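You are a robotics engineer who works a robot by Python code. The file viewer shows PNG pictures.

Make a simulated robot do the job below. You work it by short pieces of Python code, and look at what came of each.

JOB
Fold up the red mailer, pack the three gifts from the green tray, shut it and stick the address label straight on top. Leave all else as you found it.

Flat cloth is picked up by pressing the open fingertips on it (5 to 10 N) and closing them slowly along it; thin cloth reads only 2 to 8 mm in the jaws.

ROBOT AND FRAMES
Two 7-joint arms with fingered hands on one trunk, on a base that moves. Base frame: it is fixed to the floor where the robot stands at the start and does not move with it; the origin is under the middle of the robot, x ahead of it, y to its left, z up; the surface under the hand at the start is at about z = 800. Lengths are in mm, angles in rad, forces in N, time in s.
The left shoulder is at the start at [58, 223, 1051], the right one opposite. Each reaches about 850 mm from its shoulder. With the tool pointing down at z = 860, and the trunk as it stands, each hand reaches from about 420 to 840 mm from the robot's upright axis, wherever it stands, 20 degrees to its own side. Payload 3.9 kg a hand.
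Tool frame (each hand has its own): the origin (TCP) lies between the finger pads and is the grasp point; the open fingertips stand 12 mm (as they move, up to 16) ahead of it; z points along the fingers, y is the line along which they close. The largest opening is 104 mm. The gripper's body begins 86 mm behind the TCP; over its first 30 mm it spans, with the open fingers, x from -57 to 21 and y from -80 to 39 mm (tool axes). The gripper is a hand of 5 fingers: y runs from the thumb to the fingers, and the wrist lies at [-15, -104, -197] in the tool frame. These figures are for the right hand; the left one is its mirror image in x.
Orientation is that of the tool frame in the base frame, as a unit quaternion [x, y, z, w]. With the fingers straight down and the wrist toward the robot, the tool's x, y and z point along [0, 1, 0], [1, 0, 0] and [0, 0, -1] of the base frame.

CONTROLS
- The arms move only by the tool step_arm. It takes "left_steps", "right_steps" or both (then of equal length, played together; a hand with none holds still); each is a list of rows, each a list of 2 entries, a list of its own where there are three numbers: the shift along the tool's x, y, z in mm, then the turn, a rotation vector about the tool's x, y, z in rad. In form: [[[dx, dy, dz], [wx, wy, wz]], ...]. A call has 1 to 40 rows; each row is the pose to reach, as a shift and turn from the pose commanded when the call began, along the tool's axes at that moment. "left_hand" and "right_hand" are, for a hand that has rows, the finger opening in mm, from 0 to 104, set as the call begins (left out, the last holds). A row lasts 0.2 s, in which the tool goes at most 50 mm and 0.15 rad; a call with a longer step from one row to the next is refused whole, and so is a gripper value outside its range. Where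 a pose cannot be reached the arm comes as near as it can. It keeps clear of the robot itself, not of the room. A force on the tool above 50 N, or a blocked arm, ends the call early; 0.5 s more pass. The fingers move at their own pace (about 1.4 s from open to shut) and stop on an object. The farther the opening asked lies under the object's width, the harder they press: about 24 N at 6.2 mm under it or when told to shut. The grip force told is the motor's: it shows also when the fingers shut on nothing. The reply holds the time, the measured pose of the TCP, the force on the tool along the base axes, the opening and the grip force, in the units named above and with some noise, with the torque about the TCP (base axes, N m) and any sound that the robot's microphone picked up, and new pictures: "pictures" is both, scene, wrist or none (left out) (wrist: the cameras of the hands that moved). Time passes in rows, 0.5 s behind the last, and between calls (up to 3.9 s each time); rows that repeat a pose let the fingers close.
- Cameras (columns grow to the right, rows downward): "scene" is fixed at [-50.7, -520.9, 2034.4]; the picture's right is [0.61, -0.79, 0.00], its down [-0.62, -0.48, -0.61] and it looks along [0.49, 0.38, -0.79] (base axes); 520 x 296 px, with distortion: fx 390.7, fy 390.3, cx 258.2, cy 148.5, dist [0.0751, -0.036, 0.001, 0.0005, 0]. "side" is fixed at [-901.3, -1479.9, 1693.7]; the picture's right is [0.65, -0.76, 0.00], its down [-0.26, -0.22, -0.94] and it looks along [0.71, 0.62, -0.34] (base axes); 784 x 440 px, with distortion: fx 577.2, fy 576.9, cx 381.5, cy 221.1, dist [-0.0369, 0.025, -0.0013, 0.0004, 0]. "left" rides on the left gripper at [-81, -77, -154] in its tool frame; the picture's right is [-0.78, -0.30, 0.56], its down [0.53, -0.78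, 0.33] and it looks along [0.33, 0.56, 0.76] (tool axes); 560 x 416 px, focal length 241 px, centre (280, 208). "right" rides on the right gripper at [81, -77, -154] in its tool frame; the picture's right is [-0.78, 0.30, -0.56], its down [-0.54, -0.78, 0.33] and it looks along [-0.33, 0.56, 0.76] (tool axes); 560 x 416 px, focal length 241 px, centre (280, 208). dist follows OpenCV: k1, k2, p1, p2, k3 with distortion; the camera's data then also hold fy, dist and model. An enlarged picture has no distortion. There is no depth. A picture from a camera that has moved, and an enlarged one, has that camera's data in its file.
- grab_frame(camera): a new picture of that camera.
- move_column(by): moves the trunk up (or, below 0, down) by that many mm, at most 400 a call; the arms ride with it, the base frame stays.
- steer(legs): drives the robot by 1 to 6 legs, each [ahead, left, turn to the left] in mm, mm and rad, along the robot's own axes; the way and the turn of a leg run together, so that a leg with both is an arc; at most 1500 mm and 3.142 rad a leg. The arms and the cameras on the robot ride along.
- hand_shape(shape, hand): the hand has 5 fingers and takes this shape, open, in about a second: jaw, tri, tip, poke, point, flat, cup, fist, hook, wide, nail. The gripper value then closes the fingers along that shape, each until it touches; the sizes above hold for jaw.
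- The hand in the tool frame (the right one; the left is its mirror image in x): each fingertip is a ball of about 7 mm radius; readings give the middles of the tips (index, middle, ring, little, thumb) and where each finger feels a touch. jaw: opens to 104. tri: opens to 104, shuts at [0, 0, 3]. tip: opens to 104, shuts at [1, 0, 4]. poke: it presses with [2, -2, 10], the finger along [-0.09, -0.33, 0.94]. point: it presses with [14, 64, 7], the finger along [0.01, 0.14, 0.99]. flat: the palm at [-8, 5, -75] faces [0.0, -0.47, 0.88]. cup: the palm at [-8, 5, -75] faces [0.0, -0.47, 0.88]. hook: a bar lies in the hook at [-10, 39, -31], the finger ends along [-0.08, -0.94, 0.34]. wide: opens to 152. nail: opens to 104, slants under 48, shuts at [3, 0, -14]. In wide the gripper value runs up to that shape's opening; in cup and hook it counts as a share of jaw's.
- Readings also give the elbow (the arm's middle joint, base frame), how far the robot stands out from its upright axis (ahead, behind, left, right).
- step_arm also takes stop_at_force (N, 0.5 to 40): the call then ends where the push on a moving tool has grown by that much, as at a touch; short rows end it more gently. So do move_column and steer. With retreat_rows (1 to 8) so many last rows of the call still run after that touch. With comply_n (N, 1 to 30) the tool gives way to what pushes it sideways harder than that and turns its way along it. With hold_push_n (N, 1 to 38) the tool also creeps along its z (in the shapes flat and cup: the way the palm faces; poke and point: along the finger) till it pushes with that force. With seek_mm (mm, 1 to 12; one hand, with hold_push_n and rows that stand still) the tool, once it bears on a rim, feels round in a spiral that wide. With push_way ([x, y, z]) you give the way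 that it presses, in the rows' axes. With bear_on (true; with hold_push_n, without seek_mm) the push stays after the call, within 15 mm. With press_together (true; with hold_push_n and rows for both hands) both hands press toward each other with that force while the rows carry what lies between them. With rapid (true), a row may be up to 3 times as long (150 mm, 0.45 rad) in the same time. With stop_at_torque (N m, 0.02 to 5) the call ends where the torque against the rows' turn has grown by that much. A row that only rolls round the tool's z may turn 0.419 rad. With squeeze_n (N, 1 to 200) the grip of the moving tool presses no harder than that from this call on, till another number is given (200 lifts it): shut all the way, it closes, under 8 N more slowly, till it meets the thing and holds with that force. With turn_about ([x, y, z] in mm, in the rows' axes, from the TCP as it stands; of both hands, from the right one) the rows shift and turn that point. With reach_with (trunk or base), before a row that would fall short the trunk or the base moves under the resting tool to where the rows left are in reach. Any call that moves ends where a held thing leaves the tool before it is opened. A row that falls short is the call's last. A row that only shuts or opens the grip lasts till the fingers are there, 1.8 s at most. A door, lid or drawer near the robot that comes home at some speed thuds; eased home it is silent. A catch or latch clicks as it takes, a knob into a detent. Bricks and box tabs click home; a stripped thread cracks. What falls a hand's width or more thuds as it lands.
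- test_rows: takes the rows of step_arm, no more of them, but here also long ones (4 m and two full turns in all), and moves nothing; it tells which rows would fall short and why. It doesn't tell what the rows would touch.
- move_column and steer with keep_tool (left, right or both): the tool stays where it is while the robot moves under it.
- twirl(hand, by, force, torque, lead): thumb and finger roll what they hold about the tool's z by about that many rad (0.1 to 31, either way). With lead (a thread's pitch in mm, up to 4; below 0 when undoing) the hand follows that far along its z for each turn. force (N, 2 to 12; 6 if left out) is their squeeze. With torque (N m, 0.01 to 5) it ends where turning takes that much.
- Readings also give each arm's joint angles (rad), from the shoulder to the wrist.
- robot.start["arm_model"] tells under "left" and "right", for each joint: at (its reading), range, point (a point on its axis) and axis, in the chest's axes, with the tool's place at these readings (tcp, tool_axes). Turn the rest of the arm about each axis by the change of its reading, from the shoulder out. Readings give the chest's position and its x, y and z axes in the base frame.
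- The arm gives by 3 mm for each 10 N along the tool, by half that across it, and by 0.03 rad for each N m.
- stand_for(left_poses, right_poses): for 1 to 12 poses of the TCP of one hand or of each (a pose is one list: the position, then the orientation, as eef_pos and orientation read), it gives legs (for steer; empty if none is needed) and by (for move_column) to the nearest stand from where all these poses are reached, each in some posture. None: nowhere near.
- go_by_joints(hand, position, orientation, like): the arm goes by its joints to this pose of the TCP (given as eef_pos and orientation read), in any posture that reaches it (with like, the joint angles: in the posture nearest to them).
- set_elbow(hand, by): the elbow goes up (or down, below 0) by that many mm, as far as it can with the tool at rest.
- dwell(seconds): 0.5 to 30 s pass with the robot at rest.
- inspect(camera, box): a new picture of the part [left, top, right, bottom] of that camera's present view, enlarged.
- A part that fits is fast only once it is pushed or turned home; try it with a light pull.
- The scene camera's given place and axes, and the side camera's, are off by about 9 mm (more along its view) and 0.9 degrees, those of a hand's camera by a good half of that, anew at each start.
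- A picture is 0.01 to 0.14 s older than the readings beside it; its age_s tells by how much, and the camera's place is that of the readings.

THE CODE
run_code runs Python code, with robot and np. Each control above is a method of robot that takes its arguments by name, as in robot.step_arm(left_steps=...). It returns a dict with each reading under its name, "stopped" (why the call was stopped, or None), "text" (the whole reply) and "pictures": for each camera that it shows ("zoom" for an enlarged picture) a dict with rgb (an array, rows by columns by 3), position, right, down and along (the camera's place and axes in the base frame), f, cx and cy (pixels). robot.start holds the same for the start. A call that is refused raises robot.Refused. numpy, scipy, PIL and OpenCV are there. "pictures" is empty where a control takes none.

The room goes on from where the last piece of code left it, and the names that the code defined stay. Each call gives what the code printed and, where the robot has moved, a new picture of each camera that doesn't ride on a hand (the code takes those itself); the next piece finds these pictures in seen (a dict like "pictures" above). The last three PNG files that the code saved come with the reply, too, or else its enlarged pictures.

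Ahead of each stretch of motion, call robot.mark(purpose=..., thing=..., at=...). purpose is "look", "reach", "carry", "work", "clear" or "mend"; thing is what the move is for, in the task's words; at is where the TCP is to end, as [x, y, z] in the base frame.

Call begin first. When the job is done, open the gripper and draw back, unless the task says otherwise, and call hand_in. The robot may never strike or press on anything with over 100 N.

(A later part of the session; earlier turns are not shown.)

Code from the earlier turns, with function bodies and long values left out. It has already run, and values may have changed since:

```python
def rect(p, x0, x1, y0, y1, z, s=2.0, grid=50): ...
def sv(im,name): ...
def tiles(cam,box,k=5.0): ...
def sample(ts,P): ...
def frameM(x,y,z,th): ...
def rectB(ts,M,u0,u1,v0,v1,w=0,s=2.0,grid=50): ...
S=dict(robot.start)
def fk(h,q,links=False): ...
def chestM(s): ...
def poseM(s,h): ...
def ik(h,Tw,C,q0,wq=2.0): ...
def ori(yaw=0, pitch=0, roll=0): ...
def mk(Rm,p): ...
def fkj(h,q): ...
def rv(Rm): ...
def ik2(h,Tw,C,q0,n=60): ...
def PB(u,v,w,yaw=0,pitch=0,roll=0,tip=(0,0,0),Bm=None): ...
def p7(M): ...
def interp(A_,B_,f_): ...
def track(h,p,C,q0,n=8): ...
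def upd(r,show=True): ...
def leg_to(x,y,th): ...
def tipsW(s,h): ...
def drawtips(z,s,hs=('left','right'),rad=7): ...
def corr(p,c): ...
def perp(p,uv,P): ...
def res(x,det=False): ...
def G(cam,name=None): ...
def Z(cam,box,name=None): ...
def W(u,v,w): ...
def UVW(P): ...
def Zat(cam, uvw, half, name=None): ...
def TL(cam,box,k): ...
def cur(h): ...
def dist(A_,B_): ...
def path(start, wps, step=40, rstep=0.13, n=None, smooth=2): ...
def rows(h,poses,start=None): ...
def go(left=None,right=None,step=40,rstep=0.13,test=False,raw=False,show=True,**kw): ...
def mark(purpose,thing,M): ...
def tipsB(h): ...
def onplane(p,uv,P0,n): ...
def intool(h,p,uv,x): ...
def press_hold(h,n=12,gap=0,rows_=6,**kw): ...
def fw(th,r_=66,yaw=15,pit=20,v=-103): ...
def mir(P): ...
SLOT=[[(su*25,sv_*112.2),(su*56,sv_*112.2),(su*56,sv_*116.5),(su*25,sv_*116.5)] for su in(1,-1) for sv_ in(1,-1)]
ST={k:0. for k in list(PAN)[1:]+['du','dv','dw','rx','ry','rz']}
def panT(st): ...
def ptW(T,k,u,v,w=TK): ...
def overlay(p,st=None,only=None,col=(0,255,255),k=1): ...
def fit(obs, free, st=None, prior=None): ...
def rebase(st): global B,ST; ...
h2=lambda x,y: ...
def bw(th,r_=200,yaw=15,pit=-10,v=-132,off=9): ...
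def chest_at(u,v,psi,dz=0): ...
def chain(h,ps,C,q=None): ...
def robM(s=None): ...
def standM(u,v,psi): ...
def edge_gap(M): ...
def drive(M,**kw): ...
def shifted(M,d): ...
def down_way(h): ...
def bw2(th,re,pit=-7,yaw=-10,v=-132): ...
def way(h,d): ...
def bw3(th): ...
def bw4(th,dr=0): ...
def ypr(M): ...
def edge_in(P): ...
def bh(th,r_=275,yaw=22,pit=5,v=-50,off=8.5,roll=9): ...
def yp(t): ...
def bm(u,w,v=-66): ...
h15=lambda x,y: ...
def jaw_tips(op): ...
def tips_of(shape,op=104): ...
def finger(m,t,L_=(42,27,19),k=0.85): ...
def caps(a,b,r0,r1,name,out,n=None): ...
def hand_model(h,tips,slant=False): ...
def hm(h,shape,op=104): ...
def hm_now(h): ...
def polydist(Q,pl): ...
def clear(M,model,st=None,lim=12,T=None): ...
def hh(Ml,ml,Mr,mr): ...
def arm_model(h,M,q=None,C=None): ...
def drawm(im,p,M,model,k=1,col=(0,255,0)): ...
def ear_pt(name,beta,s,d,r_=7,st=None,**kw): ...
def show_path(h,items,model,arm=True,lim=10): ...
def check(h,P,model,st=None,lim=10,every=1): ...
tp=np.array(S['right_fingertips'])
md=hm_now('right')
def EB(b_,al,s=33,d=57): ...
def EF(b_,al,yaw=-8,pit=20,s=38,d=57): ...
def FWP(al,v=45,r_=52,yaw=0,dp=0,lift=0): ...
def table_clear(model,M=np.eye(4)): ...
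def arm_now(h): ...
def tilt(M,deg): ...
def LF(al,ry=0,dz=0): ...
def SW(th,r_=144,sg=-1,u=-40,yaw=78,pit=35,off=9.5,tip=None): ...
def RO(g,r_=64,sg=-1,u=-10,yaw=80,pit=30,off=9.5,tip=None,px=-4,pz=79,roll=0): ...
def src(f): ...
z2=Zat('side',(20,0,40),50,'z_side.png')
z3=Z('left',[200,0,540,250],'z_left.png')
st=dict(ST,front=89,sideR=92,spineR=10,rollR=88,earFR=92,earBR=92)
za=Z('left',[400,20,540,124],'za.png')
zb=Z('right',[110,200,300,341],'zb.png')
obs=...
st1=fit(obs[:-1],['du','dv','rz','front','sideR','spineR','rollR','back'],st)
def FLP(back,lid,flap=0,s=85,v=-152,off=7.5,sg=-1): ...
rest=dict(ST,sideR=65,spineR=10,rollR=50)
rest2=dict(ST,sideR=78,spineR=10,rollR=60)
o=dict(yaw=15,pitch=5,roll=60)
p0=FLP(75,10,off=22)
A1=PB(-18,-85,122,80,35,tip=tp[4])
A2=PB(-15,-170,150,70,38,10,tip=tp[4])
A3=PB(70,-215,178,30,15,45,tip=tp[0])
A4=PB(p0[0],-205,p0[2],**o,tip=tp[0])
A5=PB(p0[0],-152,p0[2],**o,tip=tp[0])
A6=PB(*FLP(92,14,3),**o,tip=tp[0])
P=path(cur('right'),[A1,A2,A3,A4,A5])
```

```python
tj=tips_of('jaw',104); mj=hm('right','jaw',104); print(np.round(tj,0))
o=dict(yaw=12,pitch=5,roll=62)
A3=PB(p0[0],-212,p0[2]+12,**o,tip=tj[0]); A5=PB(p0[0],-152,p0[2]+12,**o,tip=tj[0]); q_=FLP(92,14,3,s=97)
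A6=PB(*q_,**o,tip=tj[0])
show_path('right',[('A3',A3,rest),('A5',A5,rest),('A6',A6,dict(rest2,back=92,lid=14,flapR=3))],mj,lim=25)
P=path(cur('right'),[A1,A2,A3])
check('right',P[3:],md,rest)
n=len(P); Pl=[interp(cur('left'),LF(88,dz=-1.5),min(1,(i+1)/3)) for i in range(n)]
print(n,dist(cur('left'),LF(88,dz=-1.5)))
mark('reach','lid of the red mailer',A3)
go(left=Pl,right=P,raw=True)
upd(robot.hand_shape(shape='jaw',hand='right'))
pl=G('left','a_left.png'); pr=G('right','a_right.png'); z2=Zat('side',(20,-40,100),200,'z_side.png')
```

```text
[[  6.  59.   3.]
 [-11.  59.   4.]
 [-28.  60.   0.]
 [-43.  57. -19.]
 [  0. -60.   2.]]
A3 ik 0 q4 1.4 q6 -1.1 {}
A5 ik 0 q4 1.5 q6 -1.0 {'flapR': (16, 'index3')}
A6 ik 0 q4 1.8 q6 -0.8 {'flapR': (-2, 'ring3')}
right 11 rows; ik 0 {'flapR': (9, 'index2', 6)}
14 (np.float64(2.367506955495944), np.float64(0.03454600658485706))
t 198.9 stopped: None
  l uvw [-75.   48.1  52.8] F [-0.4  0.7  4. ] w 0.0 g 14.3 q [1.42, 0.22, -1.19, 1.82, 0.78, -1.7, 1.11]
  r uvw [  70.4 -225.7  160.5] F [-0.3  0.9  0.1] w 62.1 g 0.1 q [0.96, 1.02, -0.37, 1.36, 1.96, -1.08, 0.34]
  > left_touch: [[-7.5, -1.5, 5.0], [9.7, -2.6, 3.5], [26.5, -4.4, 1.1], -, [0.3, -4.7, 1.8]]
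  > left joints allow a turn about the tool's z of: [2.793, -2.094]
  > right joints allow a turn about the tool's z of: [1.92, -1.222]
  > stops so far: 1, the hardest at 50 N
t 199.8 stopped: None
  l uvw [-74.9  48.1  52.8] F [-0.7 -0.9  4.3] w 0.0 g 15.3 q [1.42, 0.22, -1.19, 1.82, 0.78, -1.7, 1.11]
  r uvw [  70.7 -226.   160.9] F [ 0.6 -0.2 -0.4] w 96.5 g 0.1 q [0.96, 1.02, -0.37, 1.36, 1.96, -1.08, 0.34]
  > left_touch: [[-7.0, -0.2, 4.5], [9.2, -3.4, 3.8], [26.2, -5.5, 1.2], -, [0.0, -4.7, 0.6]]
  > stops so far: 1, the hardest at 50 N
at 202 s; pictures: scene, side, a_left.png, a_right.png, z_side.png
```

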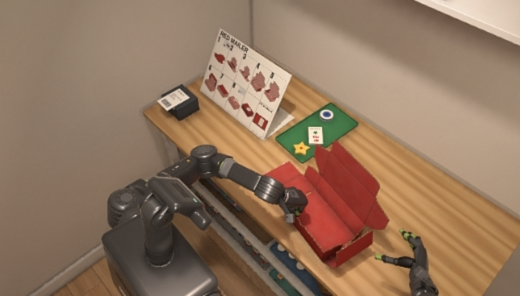

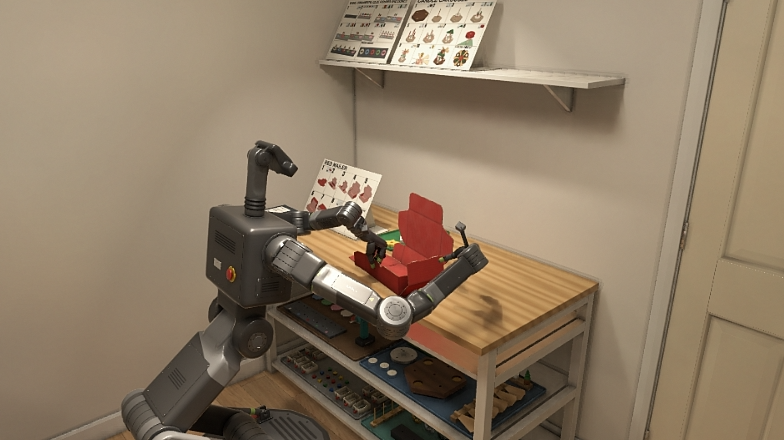

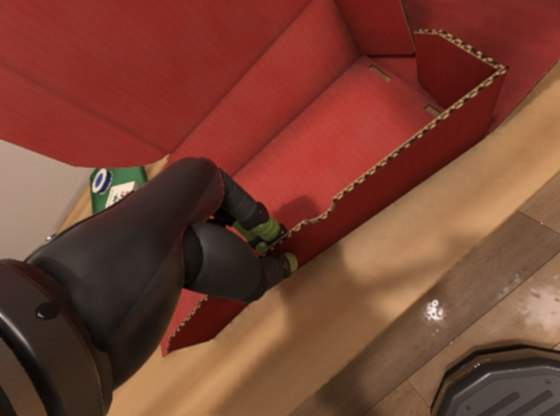

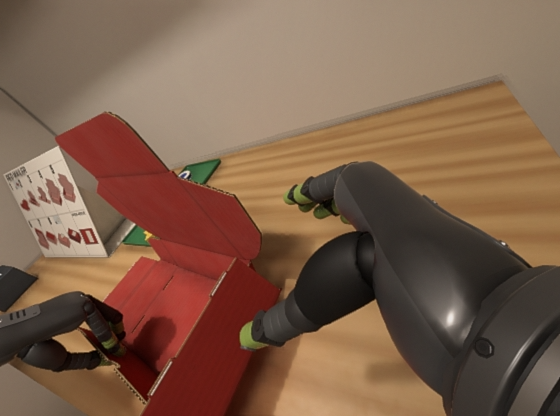

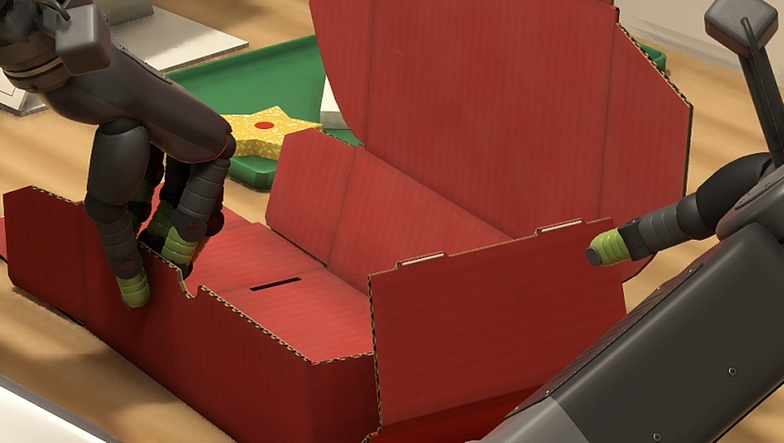

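```python
obs=[(z2,(370,275),'rollR',(-70.8,-275.3,0)),(z2,(613,219),'rollR',(70.8,-275.3,0)),(z2,(380,429),'rollR',(-73.3,-202.6,0)),
(z2,(356,146),'back',(151.5,117.5,3)),(z2,(692,105),'flapR',(271.6,-175.5,0)),(z2,(617,25),'flapR',(294,-110,3)),(z2,(312,364),'front',(-151.5,-117.5,0)),
(pr,(237,196),'flapR',(271.6,-175.5,0)),(pr,(238,259),'rollR',(70.8,-275.3,0)),(pr,(282,289),'rollR',(73.3,-202.6,0)),
(pl,(507,68),'front',(-151.5,-117.5,0)),(pl,(379,72),'base',(40.5,-114.3,3)),(pl,(416,54),'earBR',(79.3,-188,3)),(pl,(362,54),'back',(76.3,-117.5,3)),(pl,(417,33),'earFR',(-133.7,-189.9,3))]
st2=fit(obs,['du','dv','rz','front','sideR','rollR','back','lid','flapR','earBR','earFR'],dict(ST,sideR=55,spineR=3,rollR=50,earBR=70,earFR=70))
sv(overlay(pl,st2,k=2),'o_l.png'); sv(overlay(pr,st2,k=2),'o_r.png'); sv(overlay(z2,st2,k=1.5),'o_s.png')
```

```text
{'du': 1.3, 'dv': 1.9, 'rz': -0.3, 'front': 88.6, 'sideR': 48.3, 'rollR': 52.1, 'back': 75.3, 'lid': 10.4, 'flapR': 0.9, 'earBR': 76.7, 'earFR': 84.7} res [ 0.2  1.7  0.3  1.   1.4 -0.8  0.4 -1.1  0.7  0.5 -0.1 -0.9 -1.8 -1.9
 -2.7 -1.5 -1.  -0.8 -2.6  2.4 -0.4 -2.1  1.3 -1.6 -0.2 -0.2  1.5  0.9
 -1.8 -2.2]
at 202 s; pictures: o_l.png, o_r.png, o_s.png
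```

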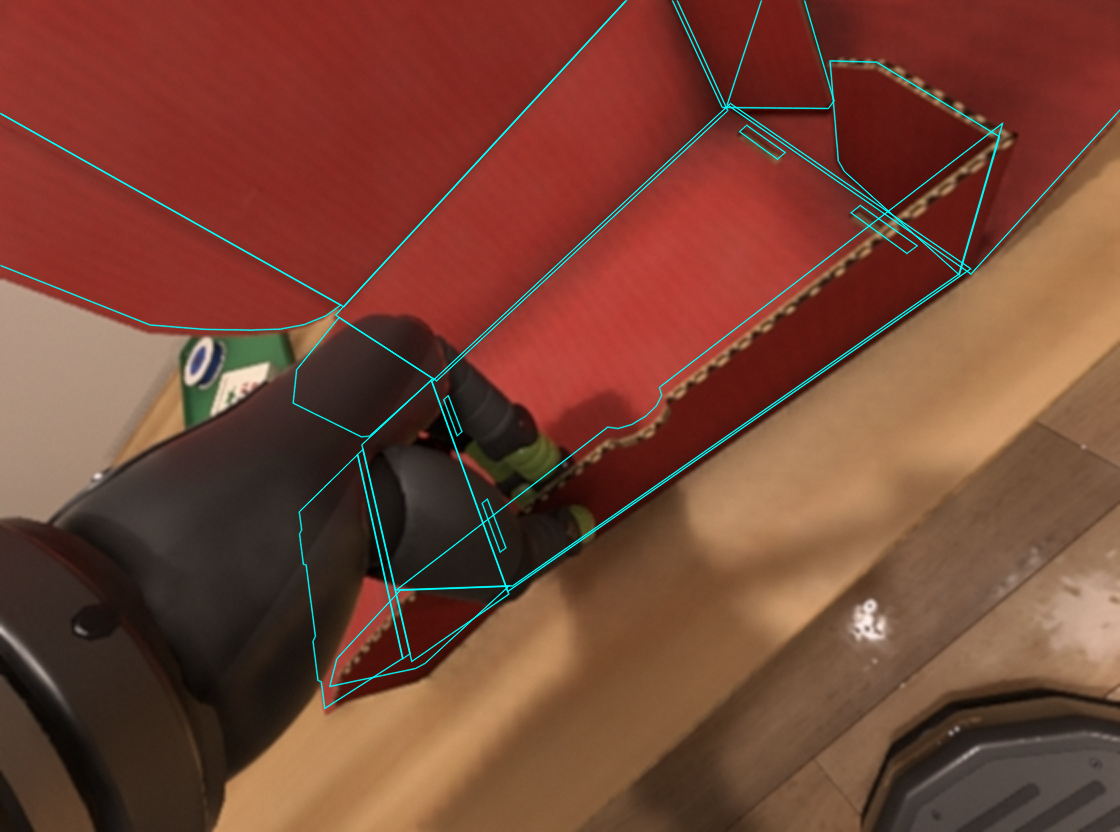

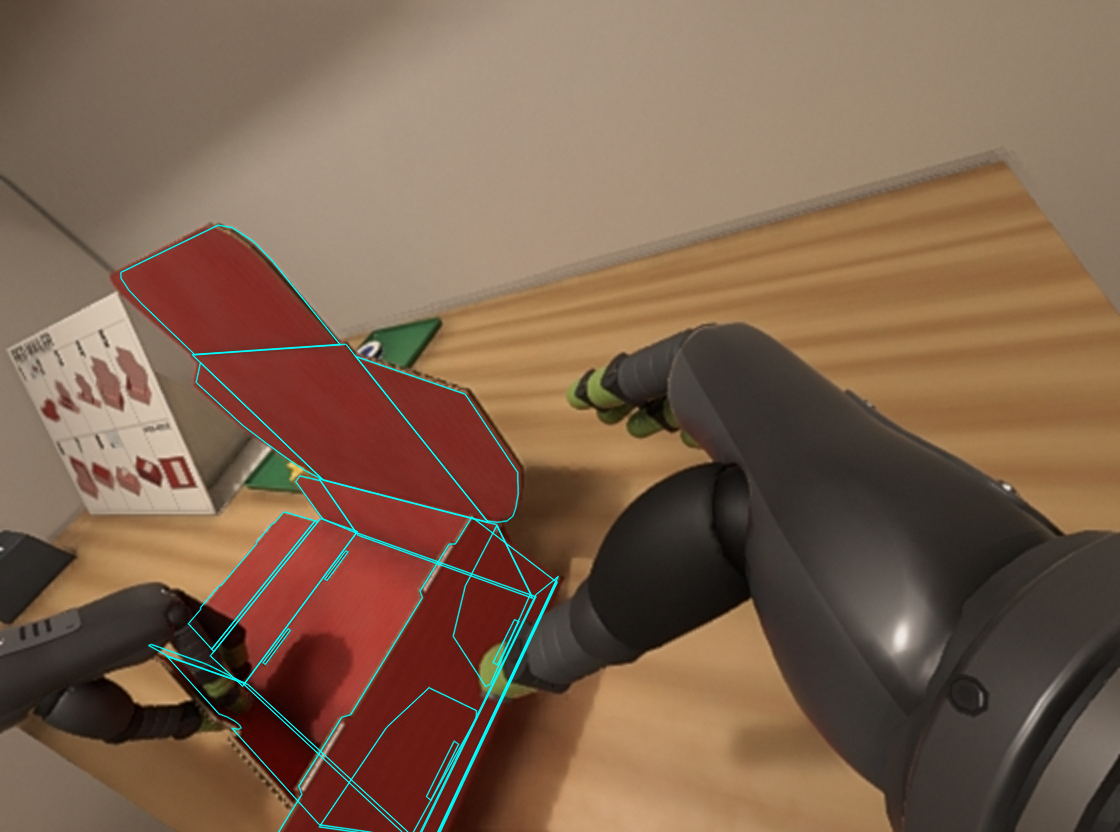

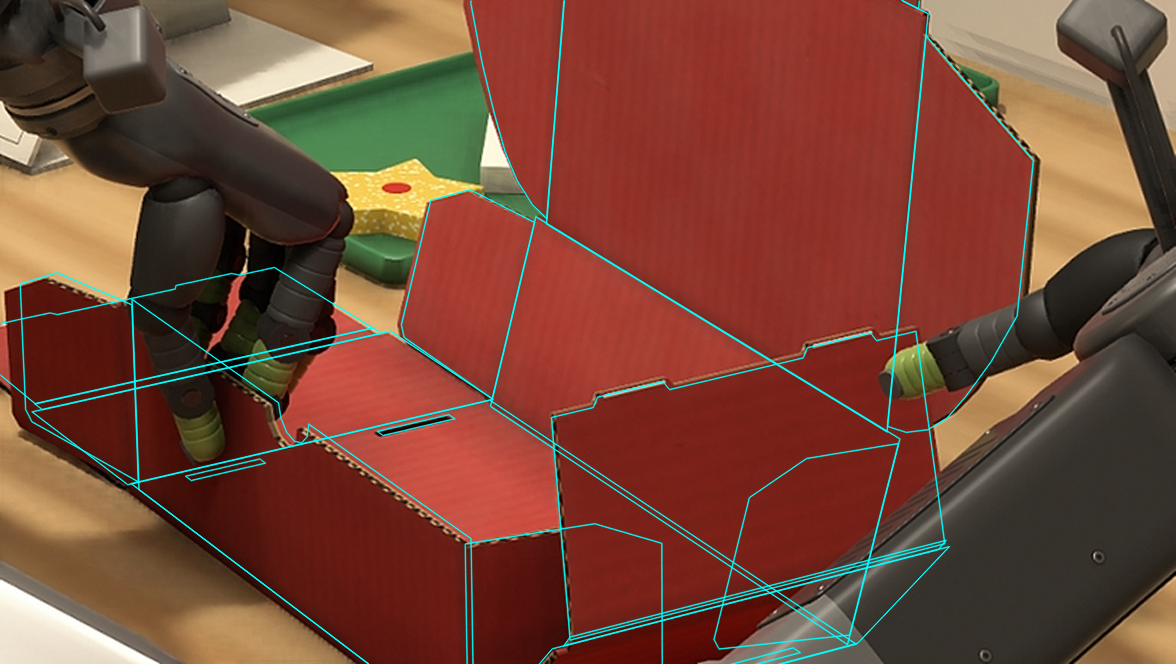

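```python
st2.update(front=87.5); rebase(st2); Gl=np.linalg.inv(panT(ST)['front'])@cur('left')
o=dict(yaw=12,pitch=5,roll=62)
def FN(back,lid,flap=0,off=8,v=-150,s=112): return PB(*FLP(back,lid,flap,s=s,v=v,off=off),**o,tip=tj[0])
seq=[(FN(75,10,1,20),ST),(FN(75,10,1),ST),(FN(84,12,2),dict(ST,back=84,lid=12,flapR=2)),(FN(92,15,3),dict(ST,back=92,lid=15,flapR=3))]
show_path('right',[(i,M,s_) for i,(M,s_) in enumerate(seq)],mj,lim=20)
print([UVW(M[:3,3]).round(0) for M,_ in seq])
```

```text
B [ 589.9 -273.8  800.6] -19.62
0 ik 0 q4 1.5 q6 -1.0 {'flapR': (15, 'index3')}
1 ik 0 q4 1.6 q6 -1.0 {'flapR': (3, 'index3')}
2 ik 0 q4 1.7 q6 -0.9 {'flapR': (1, 'index3')}
3 ik 0 q4 1.8 q6 -0.8 {'rollR': (16, 'ring3'), 'flapR': (-2, 'ring3')}
[array([  69., -164.,  178.]), array([  57., -163.,  179.]), array([  23., -163.,  182.]), array([ -10., -164.,  180.])]
at 202 s; pictures: none, as the robot has not moved
```

```python
P=path(cur('right'),[seq[0][0]],step=35)+path(seq[0][0],[seq[1][0],seq[2][0],seq[3][0]],step=16)
mark('work','back wall of the red mailer',seq[3][0])
go(right=P+[P[-1]]*2,raw=True)
pl=G('left','a_left.png'); pr=G('right','a_right.png'); z2=Zat('side',(20,-40,100),200,'z_side.png')
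```

```text
t 204.9 stopped: None
  l uvw [-76.6  45.7  51.8] F [-4.8 -0.   5.2] w 0.0 g 15.0 q [1.42, 0.22, -1.18, 1.82, 0.78, -1.7, 1.1]
  r uvw [  -9.9 -163.9  181.2] F [ 2.3 -1.1 -0.5] w 98.4 g 0.1 q [0.77, 1.22, -0.34, 1.84, 1.93, -0.82, 0.65]
  > left_touch: [[-7.2, -3.8, 4.3], [10.9, -3.1, 4.0], [27.2, -3.3, 0.5], -, [1.2, -5.6, 3.1]]
  > right_touch: [[5.4, 44.4, -24.3], -, [-27.9, 54.6, 1.4], -, -]
  > right joints allow a turn about the tool's z of: [2.618, -2.094]
  > stops so far: 1, the hardest at 50 N
at 205 s; pictures: scene, side, a_left.png, a_right.png, z_side.png
```

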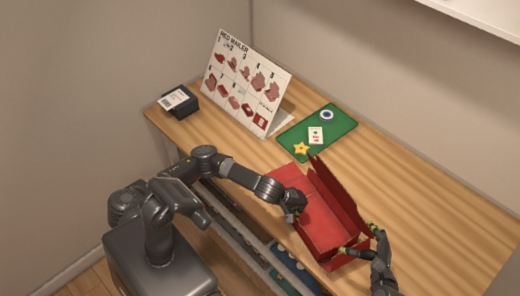

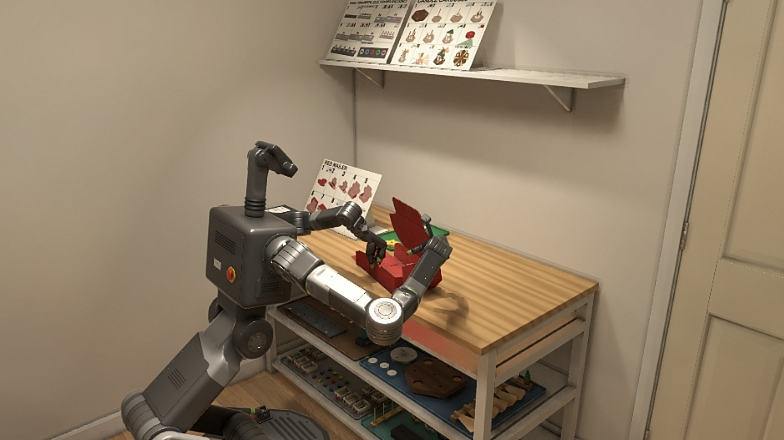

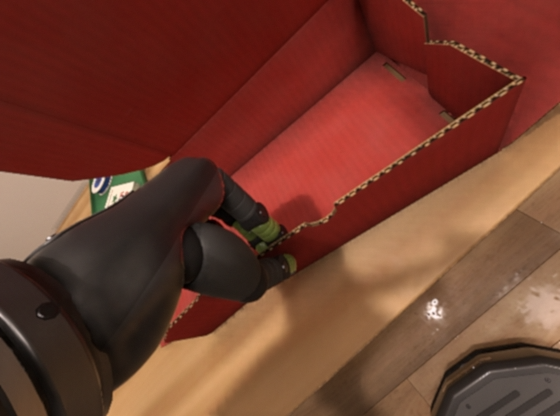

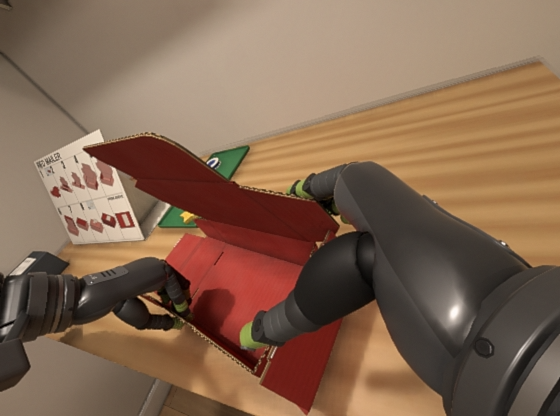

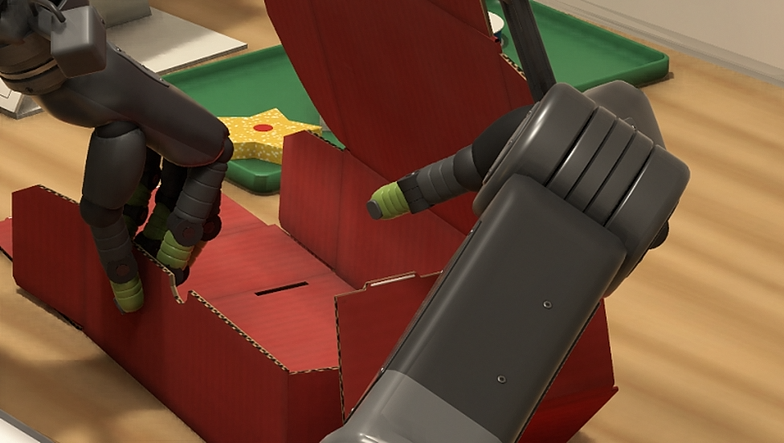

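```python
obs=[(z2,(335,297),'rollR',(-70.8,-275.3,0)),(z2,(617,389),'sideR',(77.8,-196.4,0)),(z2,(342,148),'back',(151.5,117.5,3)),(z2,(289,373),'front',(-151.5,-117.5,0)),(z2,(282,289),'base',(40.5,114.3,3)),
(z2,(283,137),'earBL',(133.7,189.9,3)),
(pr,(237,183),'lid',(301.7,-110,0)),(pr,(308,412),'rollR',(-73.3,-202.6,0)),(pr,(134,180),'lid',(301.7,110,3)),
(pl,(522,80),'front',(-151.5,-117.5,0)),(pl,(394,72),'base',(40.5,-114.3,3)),(pl,(376,51),'back',(76.3,-117.5,3)),(pl,(427,42),'earFR',(-133.7,-189.9,3)),(pl,(424,13),'earBR',(133.7,-189.9,3)),(pl,(501,148),'front',(-76.3,-117.5,0))]
st3=fit(obs,['du','dv','rz','front','sideR','rollR','back','lid','earBR','earFR'],dict(ST,rz=-4,back=88,lid=16,earBR=88))
sv(overlay(pl,st3,k=2),'o_l.png'); sv(overlay(pr,st3,k=2),'o_r.png'); sv(overlay(z2,st3,k=1.5),'o_s.png')
T=panT(st3); print(edge_in(ptW(T,'base',-76,-120)),edge_in(ptW(T,'base',-76,120)))
```

```text
{'du': -8.4, 'dv': -5.3, 'rz': -3.3, 'front': 91.7, 'sideR': 46.7, 'rollR': 58.6, 'back': 84.4, 'lid': 21.2, 'earBR': 81.1, 'earFR': 87.4} res [ 0.3 -1.6  1.3  2.   1.8  3.3  0.  -1.4 -1.2  2.   1.1  2.1 -0.7 -0.8
  1.2 -3.3 -1.  -0.2  1.5 -2.2  0.9  1.   2.1  4.8 -0.1 -0.1  0.6  0.6
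 -1.6  2.8]
31.855119220661386 92.86014753345712
at 205 s; pictures: o_l.png, o_r.png, o_s.png
```

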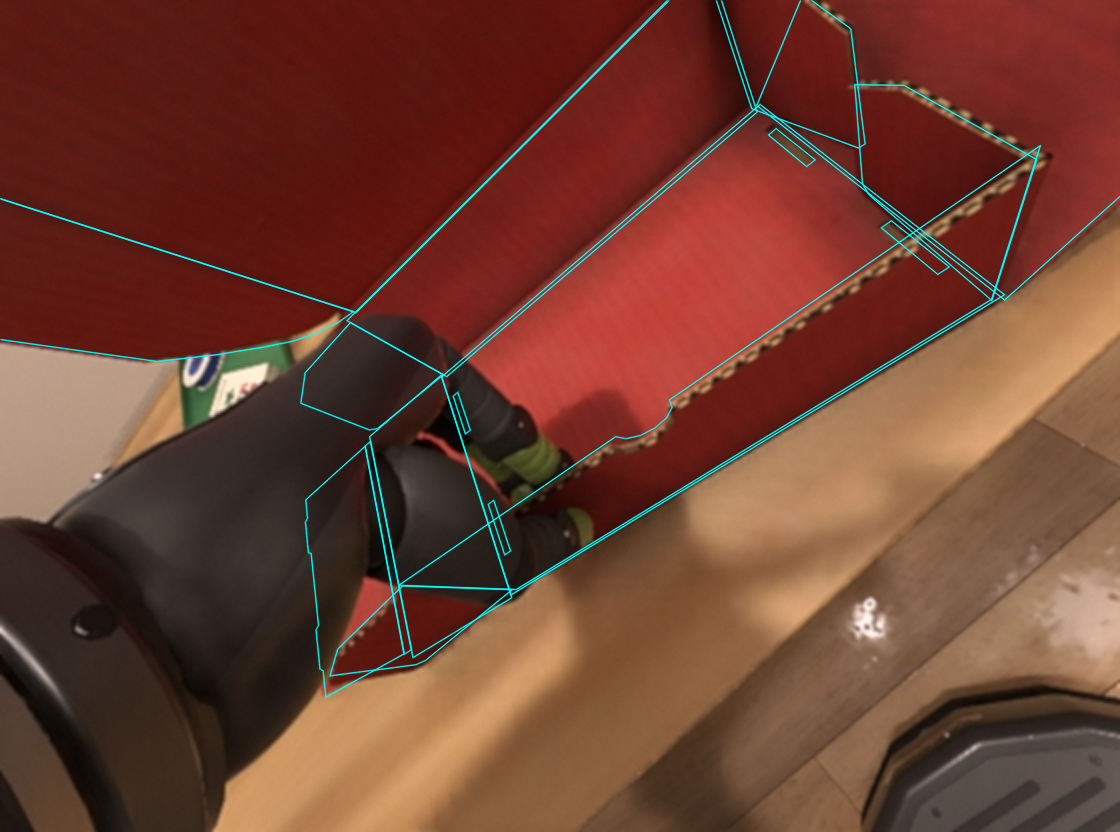

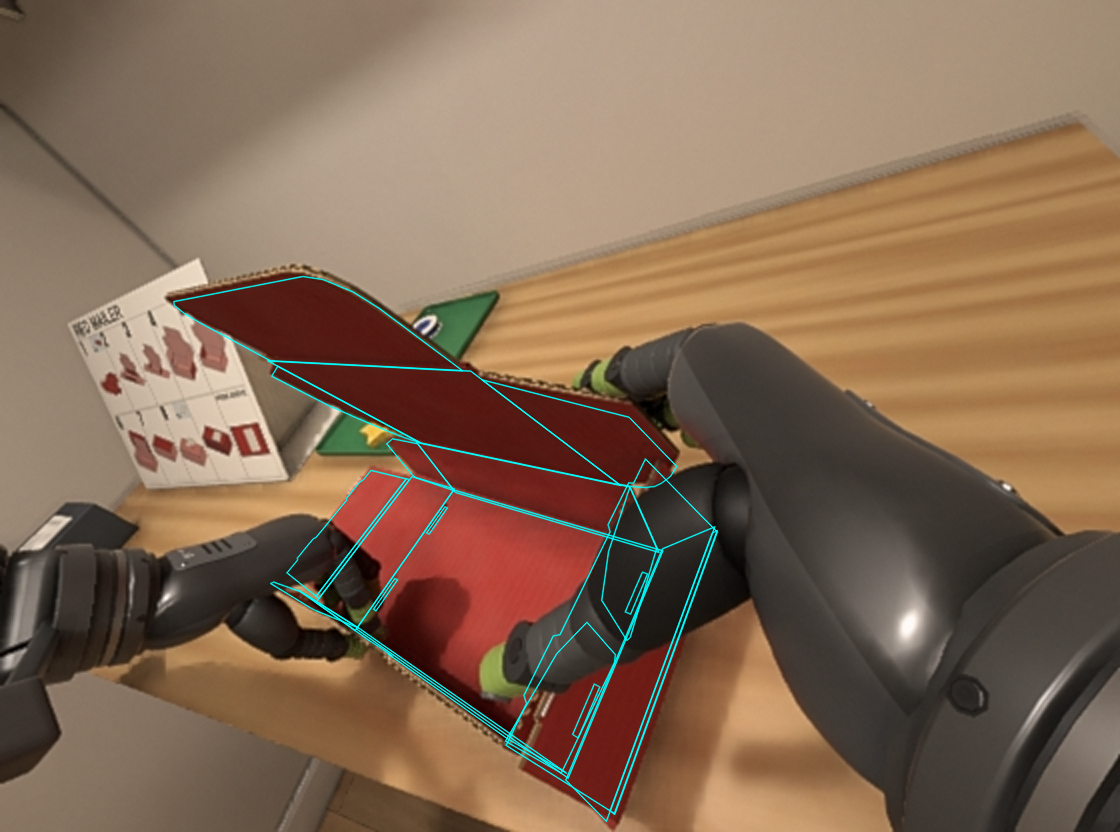

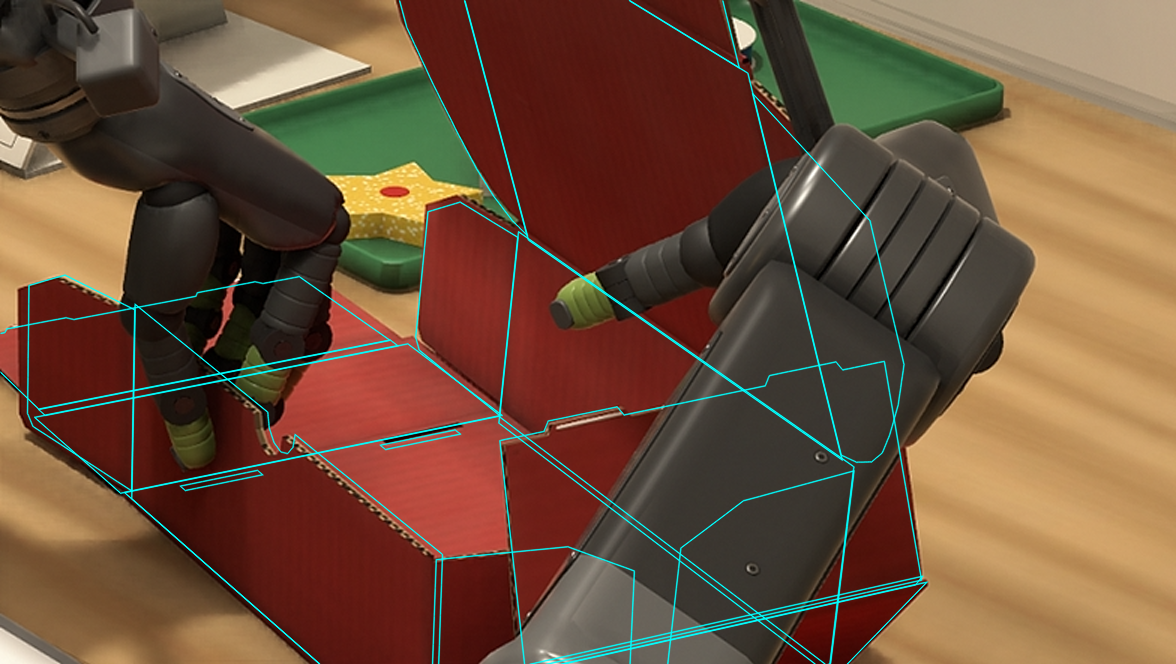

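```python
za=Z('left',[340,0,500,119],'za.png'); zb=Zat('scene',(60,-130,90),90,'zb.png'); zc=Z('right',[250,180,390,284],'zc.png')
```

```text
at 205 s; pictures: za.png, zb.png, zc.png
```

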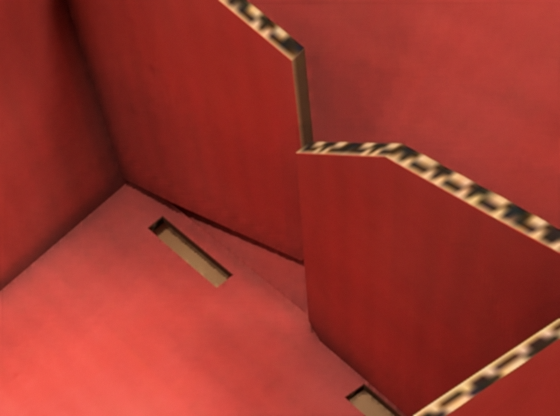

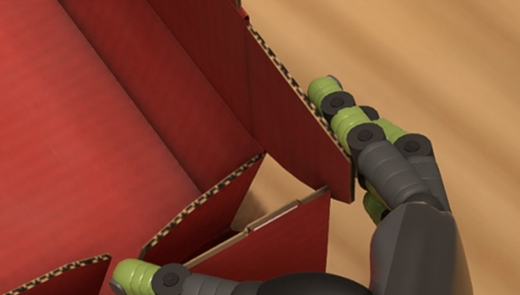

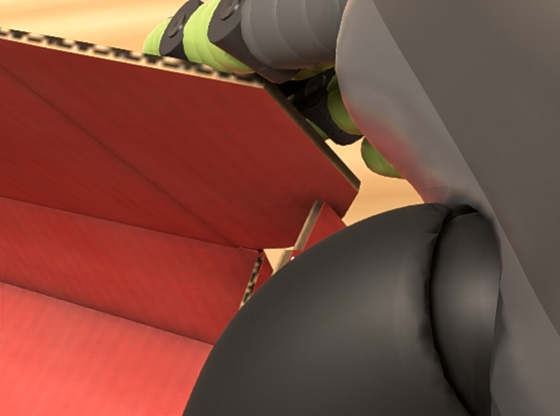

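```python
st3.update(front=90.5,back=84); rebase(st3); Gl=np.linalg.inv(panT(ST)['front'])@cur('left')
print(ypr(cur('left')),UVW(cur('left')[:3,3]),tipsB('right').round(0))
def roll_pt(side,g,r_,off=8.5,spine=None,sg=-1,u=0):
    # ball middle on the roll-over's outer face; g: spine + roll
    sp=(max(0,min(90,g-90)) if spine is None else spine); n='R' if sg<0 else 'L'
    s_=dict(ST); s_.update({'side'+n:side,'spine'+n:sp,'roll'+n:g-sp})
    return UVW(ptW(panT(s_),'roll'+n,u,sg*(202.6+r_),-off+1.5)),s_
UC=-28
def JF(side,g,r_,pit,op,off=8.5,spine=None,sg=-1,uc=None):
    uc=UC if uc is None else uc
    t=tips_of('jaw',op); p,s_=roll_pt(side,g,r_,off,spine,sg)
    return PB(uc,p[1],p[2],-sg*90,pit,0,tip=(0,t[1][1],t[1][2])),s_
Mc=cur('right')
R1=shifted(Mc,(14,-22,0)); R2=shifted(Mc,(12,-58,-5))
R3,s3=JF(47,57,60,52,104,off=30,spine=3)
mid=interp(R2,R3,0.5); mid=shifted(mid,(0,-22,8))
P=path(Mc,[R1],step=12)+path(R1,[R2,mid,R3])
print(len(P),UVW(R3[:3,3]))
rel=dict(ST,lid=15)
show_path('right',[(i,M,rel) for i,M in enumerate(P)],mj,lim=20)
go(right=P,raw=True,test=True);
```

```text
B [ 580.2 -275.9  800.6] -22.88
[-1.9 -4.  -0.3] [-70.98832032  47.0368781   51.8       ] [[  68. -142.  188.]
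 [  67. -148.  172.]
 [  71. -160.  161.]
 [  72. -183.  154.]
 [ -50. -168.  178.]]
16 [ -28.         -230.31858682   83.20463338]
0 ik 0 q4 1.8 q6 -0.8 {'flapR': (-6, 'middle3')}
1 ik 0 q4 1.8 q6 -0.9 {'flapR': (-1, 'middle3')}
2 ik 0 q4 1.7 q6 -0.9 {'flapR': (4, 'middle3')}
3 ik 0 q4 1.7 q6 -0.9 {'flapR': (8, 'index3')}
4 ik 0 q4 1.7 q6 -0.9 {'flapR': (19, 'index3')}
5 ik 0 q4 1.6 q6 -0.9 {}
6 ik 0 q4 1.6 q6 -1.0 {}
7 ik 0 q4 1.6 q6 -1.1 {}
8 ik 0 q4 1.5 q6 -1.1 {}
9 ik 0 q4 1.5 q6 -1.2 {'table*': (25, 'elbow')}
10 ik 0 q4 1.5 q6 -1.3 {'table*': (14, 'elbow')}
11 ik 0 q4 1.5 q6 -1.3 {'table*': (5, 'elbow')}
12 ik 0 q4 1.4 q6 -1.4 {'table*': (-3, 'elbow')}
13 ik 0 q4 1.4 q6 -1.5 {'table*': (-9, 'elbow')}
14 ik 0 q4 1.4 q6 -1.5 {'table*': (-13, 'elbow')}
15 ik 0 q4 1.4 q6 -1.6 {'table*': (-16, 'elbow')}
test: every row is in reach
right fingertips at the last pose, as now bent (base frame): [[475.0, -438.0, 930.0], [490.0, -445.0, 927.0], [504.0, -453.0, 930.0], [512.0, -475.0, 939.0], [451.0, -509.0, 835.0]]
at 205 s; pictures: scene, side
```

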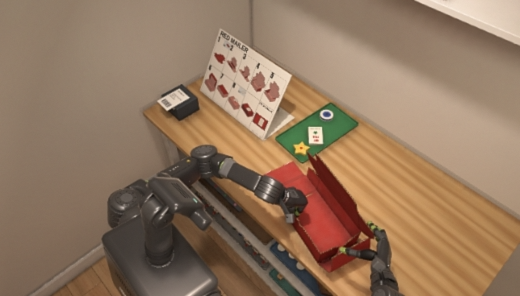

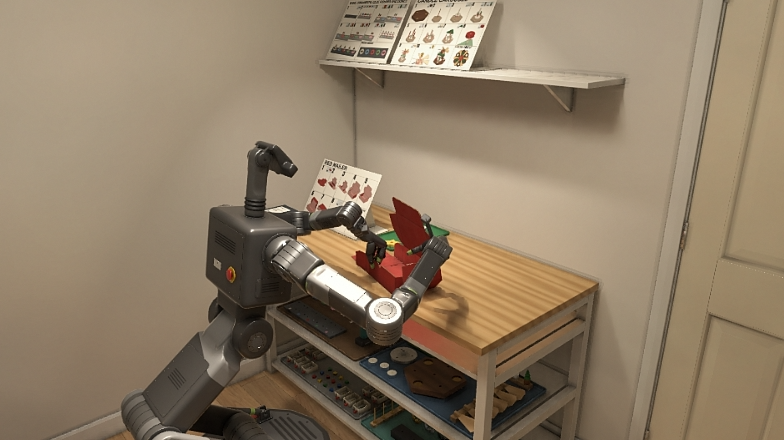

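```python
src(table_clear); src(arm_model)
m76=hm('right','jaw',76)
R3,s3=JF(47,57,58,42,76,off=28,spine=3)
mid=shifted(interp(R2,R3,0.5),(0,-22,8))
P=path(Mc,[R1],step=12)+path(R1,[R2,mid,R3])
q=np.array(S['right_joint angles'])
for i,M in enumerate(P):
    am,q,e=arm_model('right',M,q); print(i,round(e),table_clear(am),clear(M,m76,rel,lim=15),q.round(2))
```

```text
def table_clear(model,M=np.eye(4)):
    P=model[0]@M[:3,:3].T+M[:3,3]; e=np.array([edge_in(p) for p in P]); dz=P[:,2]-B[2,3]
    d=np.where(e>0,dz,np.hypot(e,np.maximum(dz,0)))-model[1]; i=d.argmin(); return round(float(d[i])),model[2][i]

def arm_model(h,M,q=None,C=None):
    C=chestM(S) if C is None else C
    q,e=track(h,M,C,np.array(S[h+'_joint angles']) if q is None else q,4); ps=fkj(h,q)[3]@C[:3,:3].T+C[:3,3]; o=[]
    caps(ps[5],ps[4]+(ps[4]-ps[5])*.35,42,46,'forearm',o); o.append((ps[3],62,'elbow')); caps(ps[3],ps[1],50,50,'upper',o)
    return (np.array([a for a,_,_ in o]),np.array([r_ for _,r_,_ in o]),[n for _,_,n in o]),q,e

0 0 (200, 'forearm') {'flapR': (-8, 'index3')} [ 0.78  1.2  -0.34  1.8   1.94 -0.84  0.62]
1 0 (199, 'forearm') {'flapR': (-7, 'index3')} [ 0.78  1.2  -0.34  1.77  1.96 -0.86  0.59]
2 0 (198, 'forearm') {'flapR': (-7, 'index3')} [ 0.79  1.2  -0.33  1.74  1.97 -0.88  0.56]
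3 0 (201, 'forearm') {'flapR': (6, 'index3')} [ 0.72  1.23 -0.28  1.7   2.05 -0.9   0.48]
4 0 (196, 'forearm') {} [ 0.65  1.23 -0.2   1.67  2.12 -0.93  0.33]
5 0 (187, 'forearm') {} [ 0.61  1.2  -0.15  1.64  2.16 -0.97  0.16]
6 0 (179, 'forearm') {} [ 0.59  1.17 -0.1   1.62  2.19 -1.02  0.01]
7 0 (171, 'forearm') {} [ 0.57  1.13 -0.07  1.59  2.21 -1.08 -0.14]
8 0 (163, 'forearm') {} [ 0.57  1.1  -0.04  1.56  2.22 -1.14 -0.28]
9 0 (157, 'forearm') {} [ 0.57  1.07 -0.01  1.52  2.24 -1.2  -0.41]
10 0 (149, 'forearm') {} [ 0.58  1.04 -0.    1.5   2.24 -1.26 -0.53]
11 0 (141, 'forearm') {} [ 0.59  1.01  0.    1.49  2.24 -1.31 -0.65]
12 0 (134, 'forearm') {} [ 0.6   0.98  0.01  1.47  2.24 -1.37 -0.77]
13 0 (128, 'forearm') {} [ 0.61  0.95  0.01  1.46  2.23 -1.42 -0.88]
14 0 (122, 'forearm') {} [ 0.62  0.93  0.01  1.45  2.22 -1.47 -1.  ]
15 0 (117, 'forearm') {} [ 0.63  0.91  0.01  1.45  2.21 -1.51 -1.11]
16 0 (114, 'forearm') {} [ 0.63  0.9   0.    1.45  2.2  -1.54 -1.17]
at 205 s; pictures: none, as the robot has not moved
```

```python
R3,s3=JF(47,57,58,42,104,off=30,spine=3)
mid=shifted(interp(R2,R3,0.5),(0,-22,8))
P=path(Mc,[R1],step=12)+path(R1,[R2,mid,R3])
check('right',P[4:],mj,rel)
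mark('reach','roll-over flap of the red mailer',R3)
go(right=P,raw=True)
pl=G('left','a_left.png'); pr=G('right','a_right.png'); z2=Zat('side',(20,-40,100),200,'z_side.png')
```

```text
right 13 rows; ik 0 {'table*': (11, 'elbow', 12)}
t 208.7 stopped: None
  l uvw [-70.6  47.2  51.7] F [-1.1  0.3  4.1] w 0.0 g 14.5 q [1.42, 0.22, -1.19, 1.82, 0.78, -1.7, 1.1]
  r uvw [ -29.1 -237.8   88.4] F [ 0.3  0.  -0.1] w 98.4 g 0.1 q [0.6, 0.91, 0.03, 1.43, 2.21, -1.56, -1.21]
  > left_touch: [[-6.9, -1.7, 4.0], [10.6, -2.9, 3.8], [28.1, -4.2, 1.0], -, [0.6, -6.0, 2.5]]
  > right joints allow a turn about the tool's z of: [4.538, -1.745]
  > stops so far: 1, the hardest at 50 N
at 209 s; pictures: scene, side, a_left.png, a_right.png, z_side.png
```

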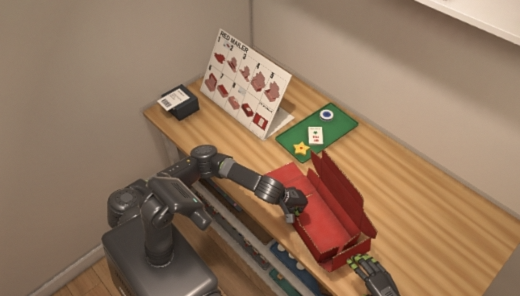

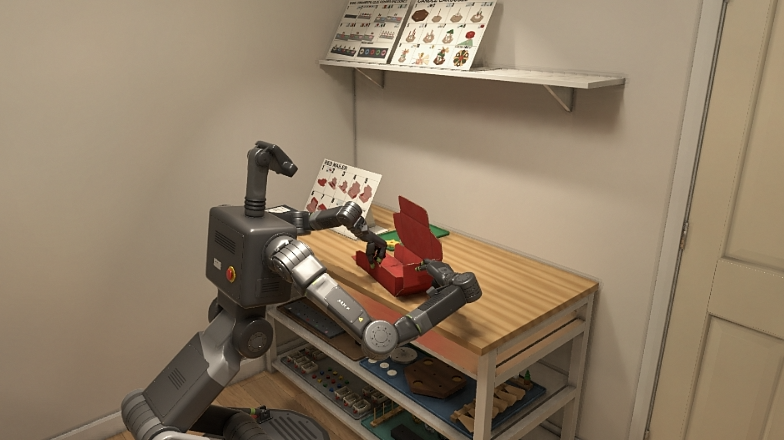

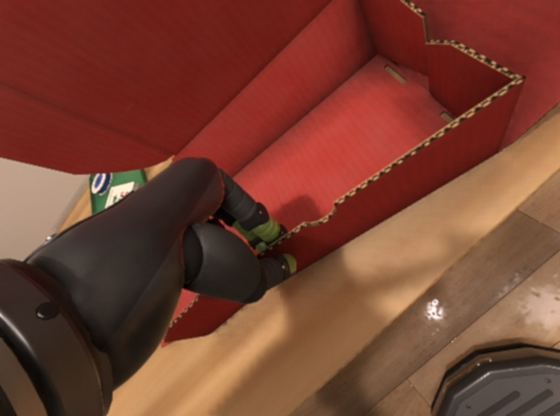

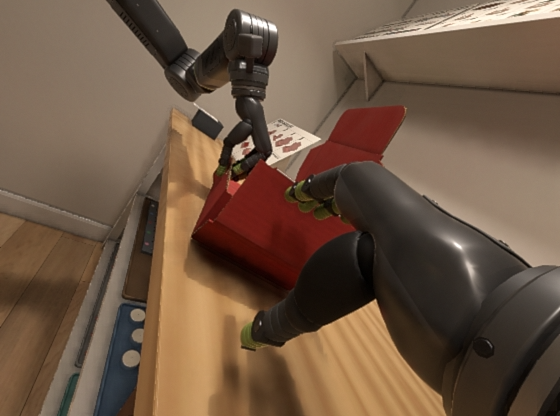

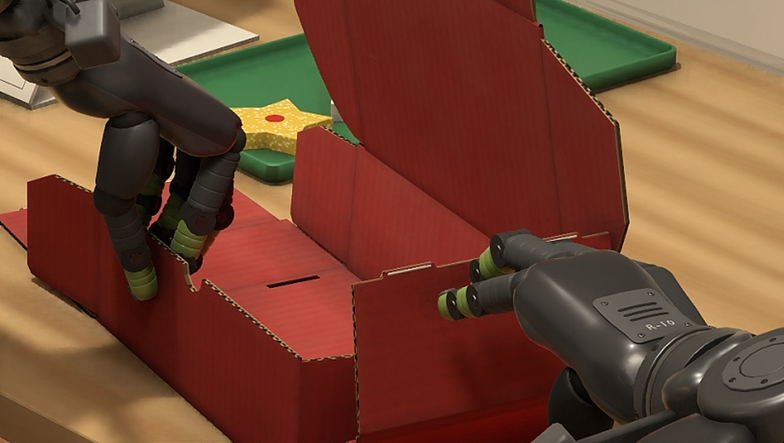

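```python
za=Z('left',[340,0,500,119],'za.png')
obs=[(z2,(353,284),'rollR',(-70.8,-275.3,0)),(z2,(609,234),'rollR',(70.8,-275.3,0)),(z2,(357,147),'back',(151.5,117.5,3)),(z2,(302,360),'front',(-151.5,-117.5,0)),(z2,(293,281),'base',(40.5,114.3,3)),
(z2,(299,133),'earBL',(133.7,189.9,3)),(z2,(619,125),'flapR',(271.6,-175.5,0)),(z2,(543,39),'flapR',(294,-110,3)),
(pr,(193,237),'front',(-76.3,-117.5,0)),(pr,(382,155),'lid',(301.7,-110,3)),
(pl,(522,80),'front',(-151.5,-117.5,0)),(pl,(394,74),'base',(40.5,-114.3,3)),(pl,(376,54),'back',(76.3,-117.5,3)),(pl,(427,42),'earFR',(-133.7,-189.9,3)),(pl,(424,14),'earBR',(133.7,-189.9,3)),(pl,(501,148),'front',(-76.3,-117.5,0))]
st3=fit(obs,['du','dv','rz','front','sideR','rollR','back','lid','earBR','earFR'],dict(ST,lid=14))
sv(overlay(pr,st3,k=2),'o_r.png'); sv(overlay(z2,st3,k=1.5),'o_s.png')
```

```text
{'du': 1.3, 'dv': -0.0, 'rz': 0.0, 'front': 91.2, 'sideR': 45.8, 'rollR': 56.2, 'back': 84.8, 'lid': 14.0, 'earBR': 81.2, 'earFR': 87.7} res [ 0.5  0.6 -0.4 -0.6  0.1 -1.6 -0.1 -1.   0.3  0.1 -0.8 -1.3  0.  -0.6
 -1.2  0.8 -0.7 -0.3 -0.3  2.8  1.4 -2.6  0.4 -1.5  1.7  1.2 -0.6 -0.8
  0.3  0.3 -2.3  2. ]
at 209 s; pictures: za.png, o_r.png, o_s.png
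```

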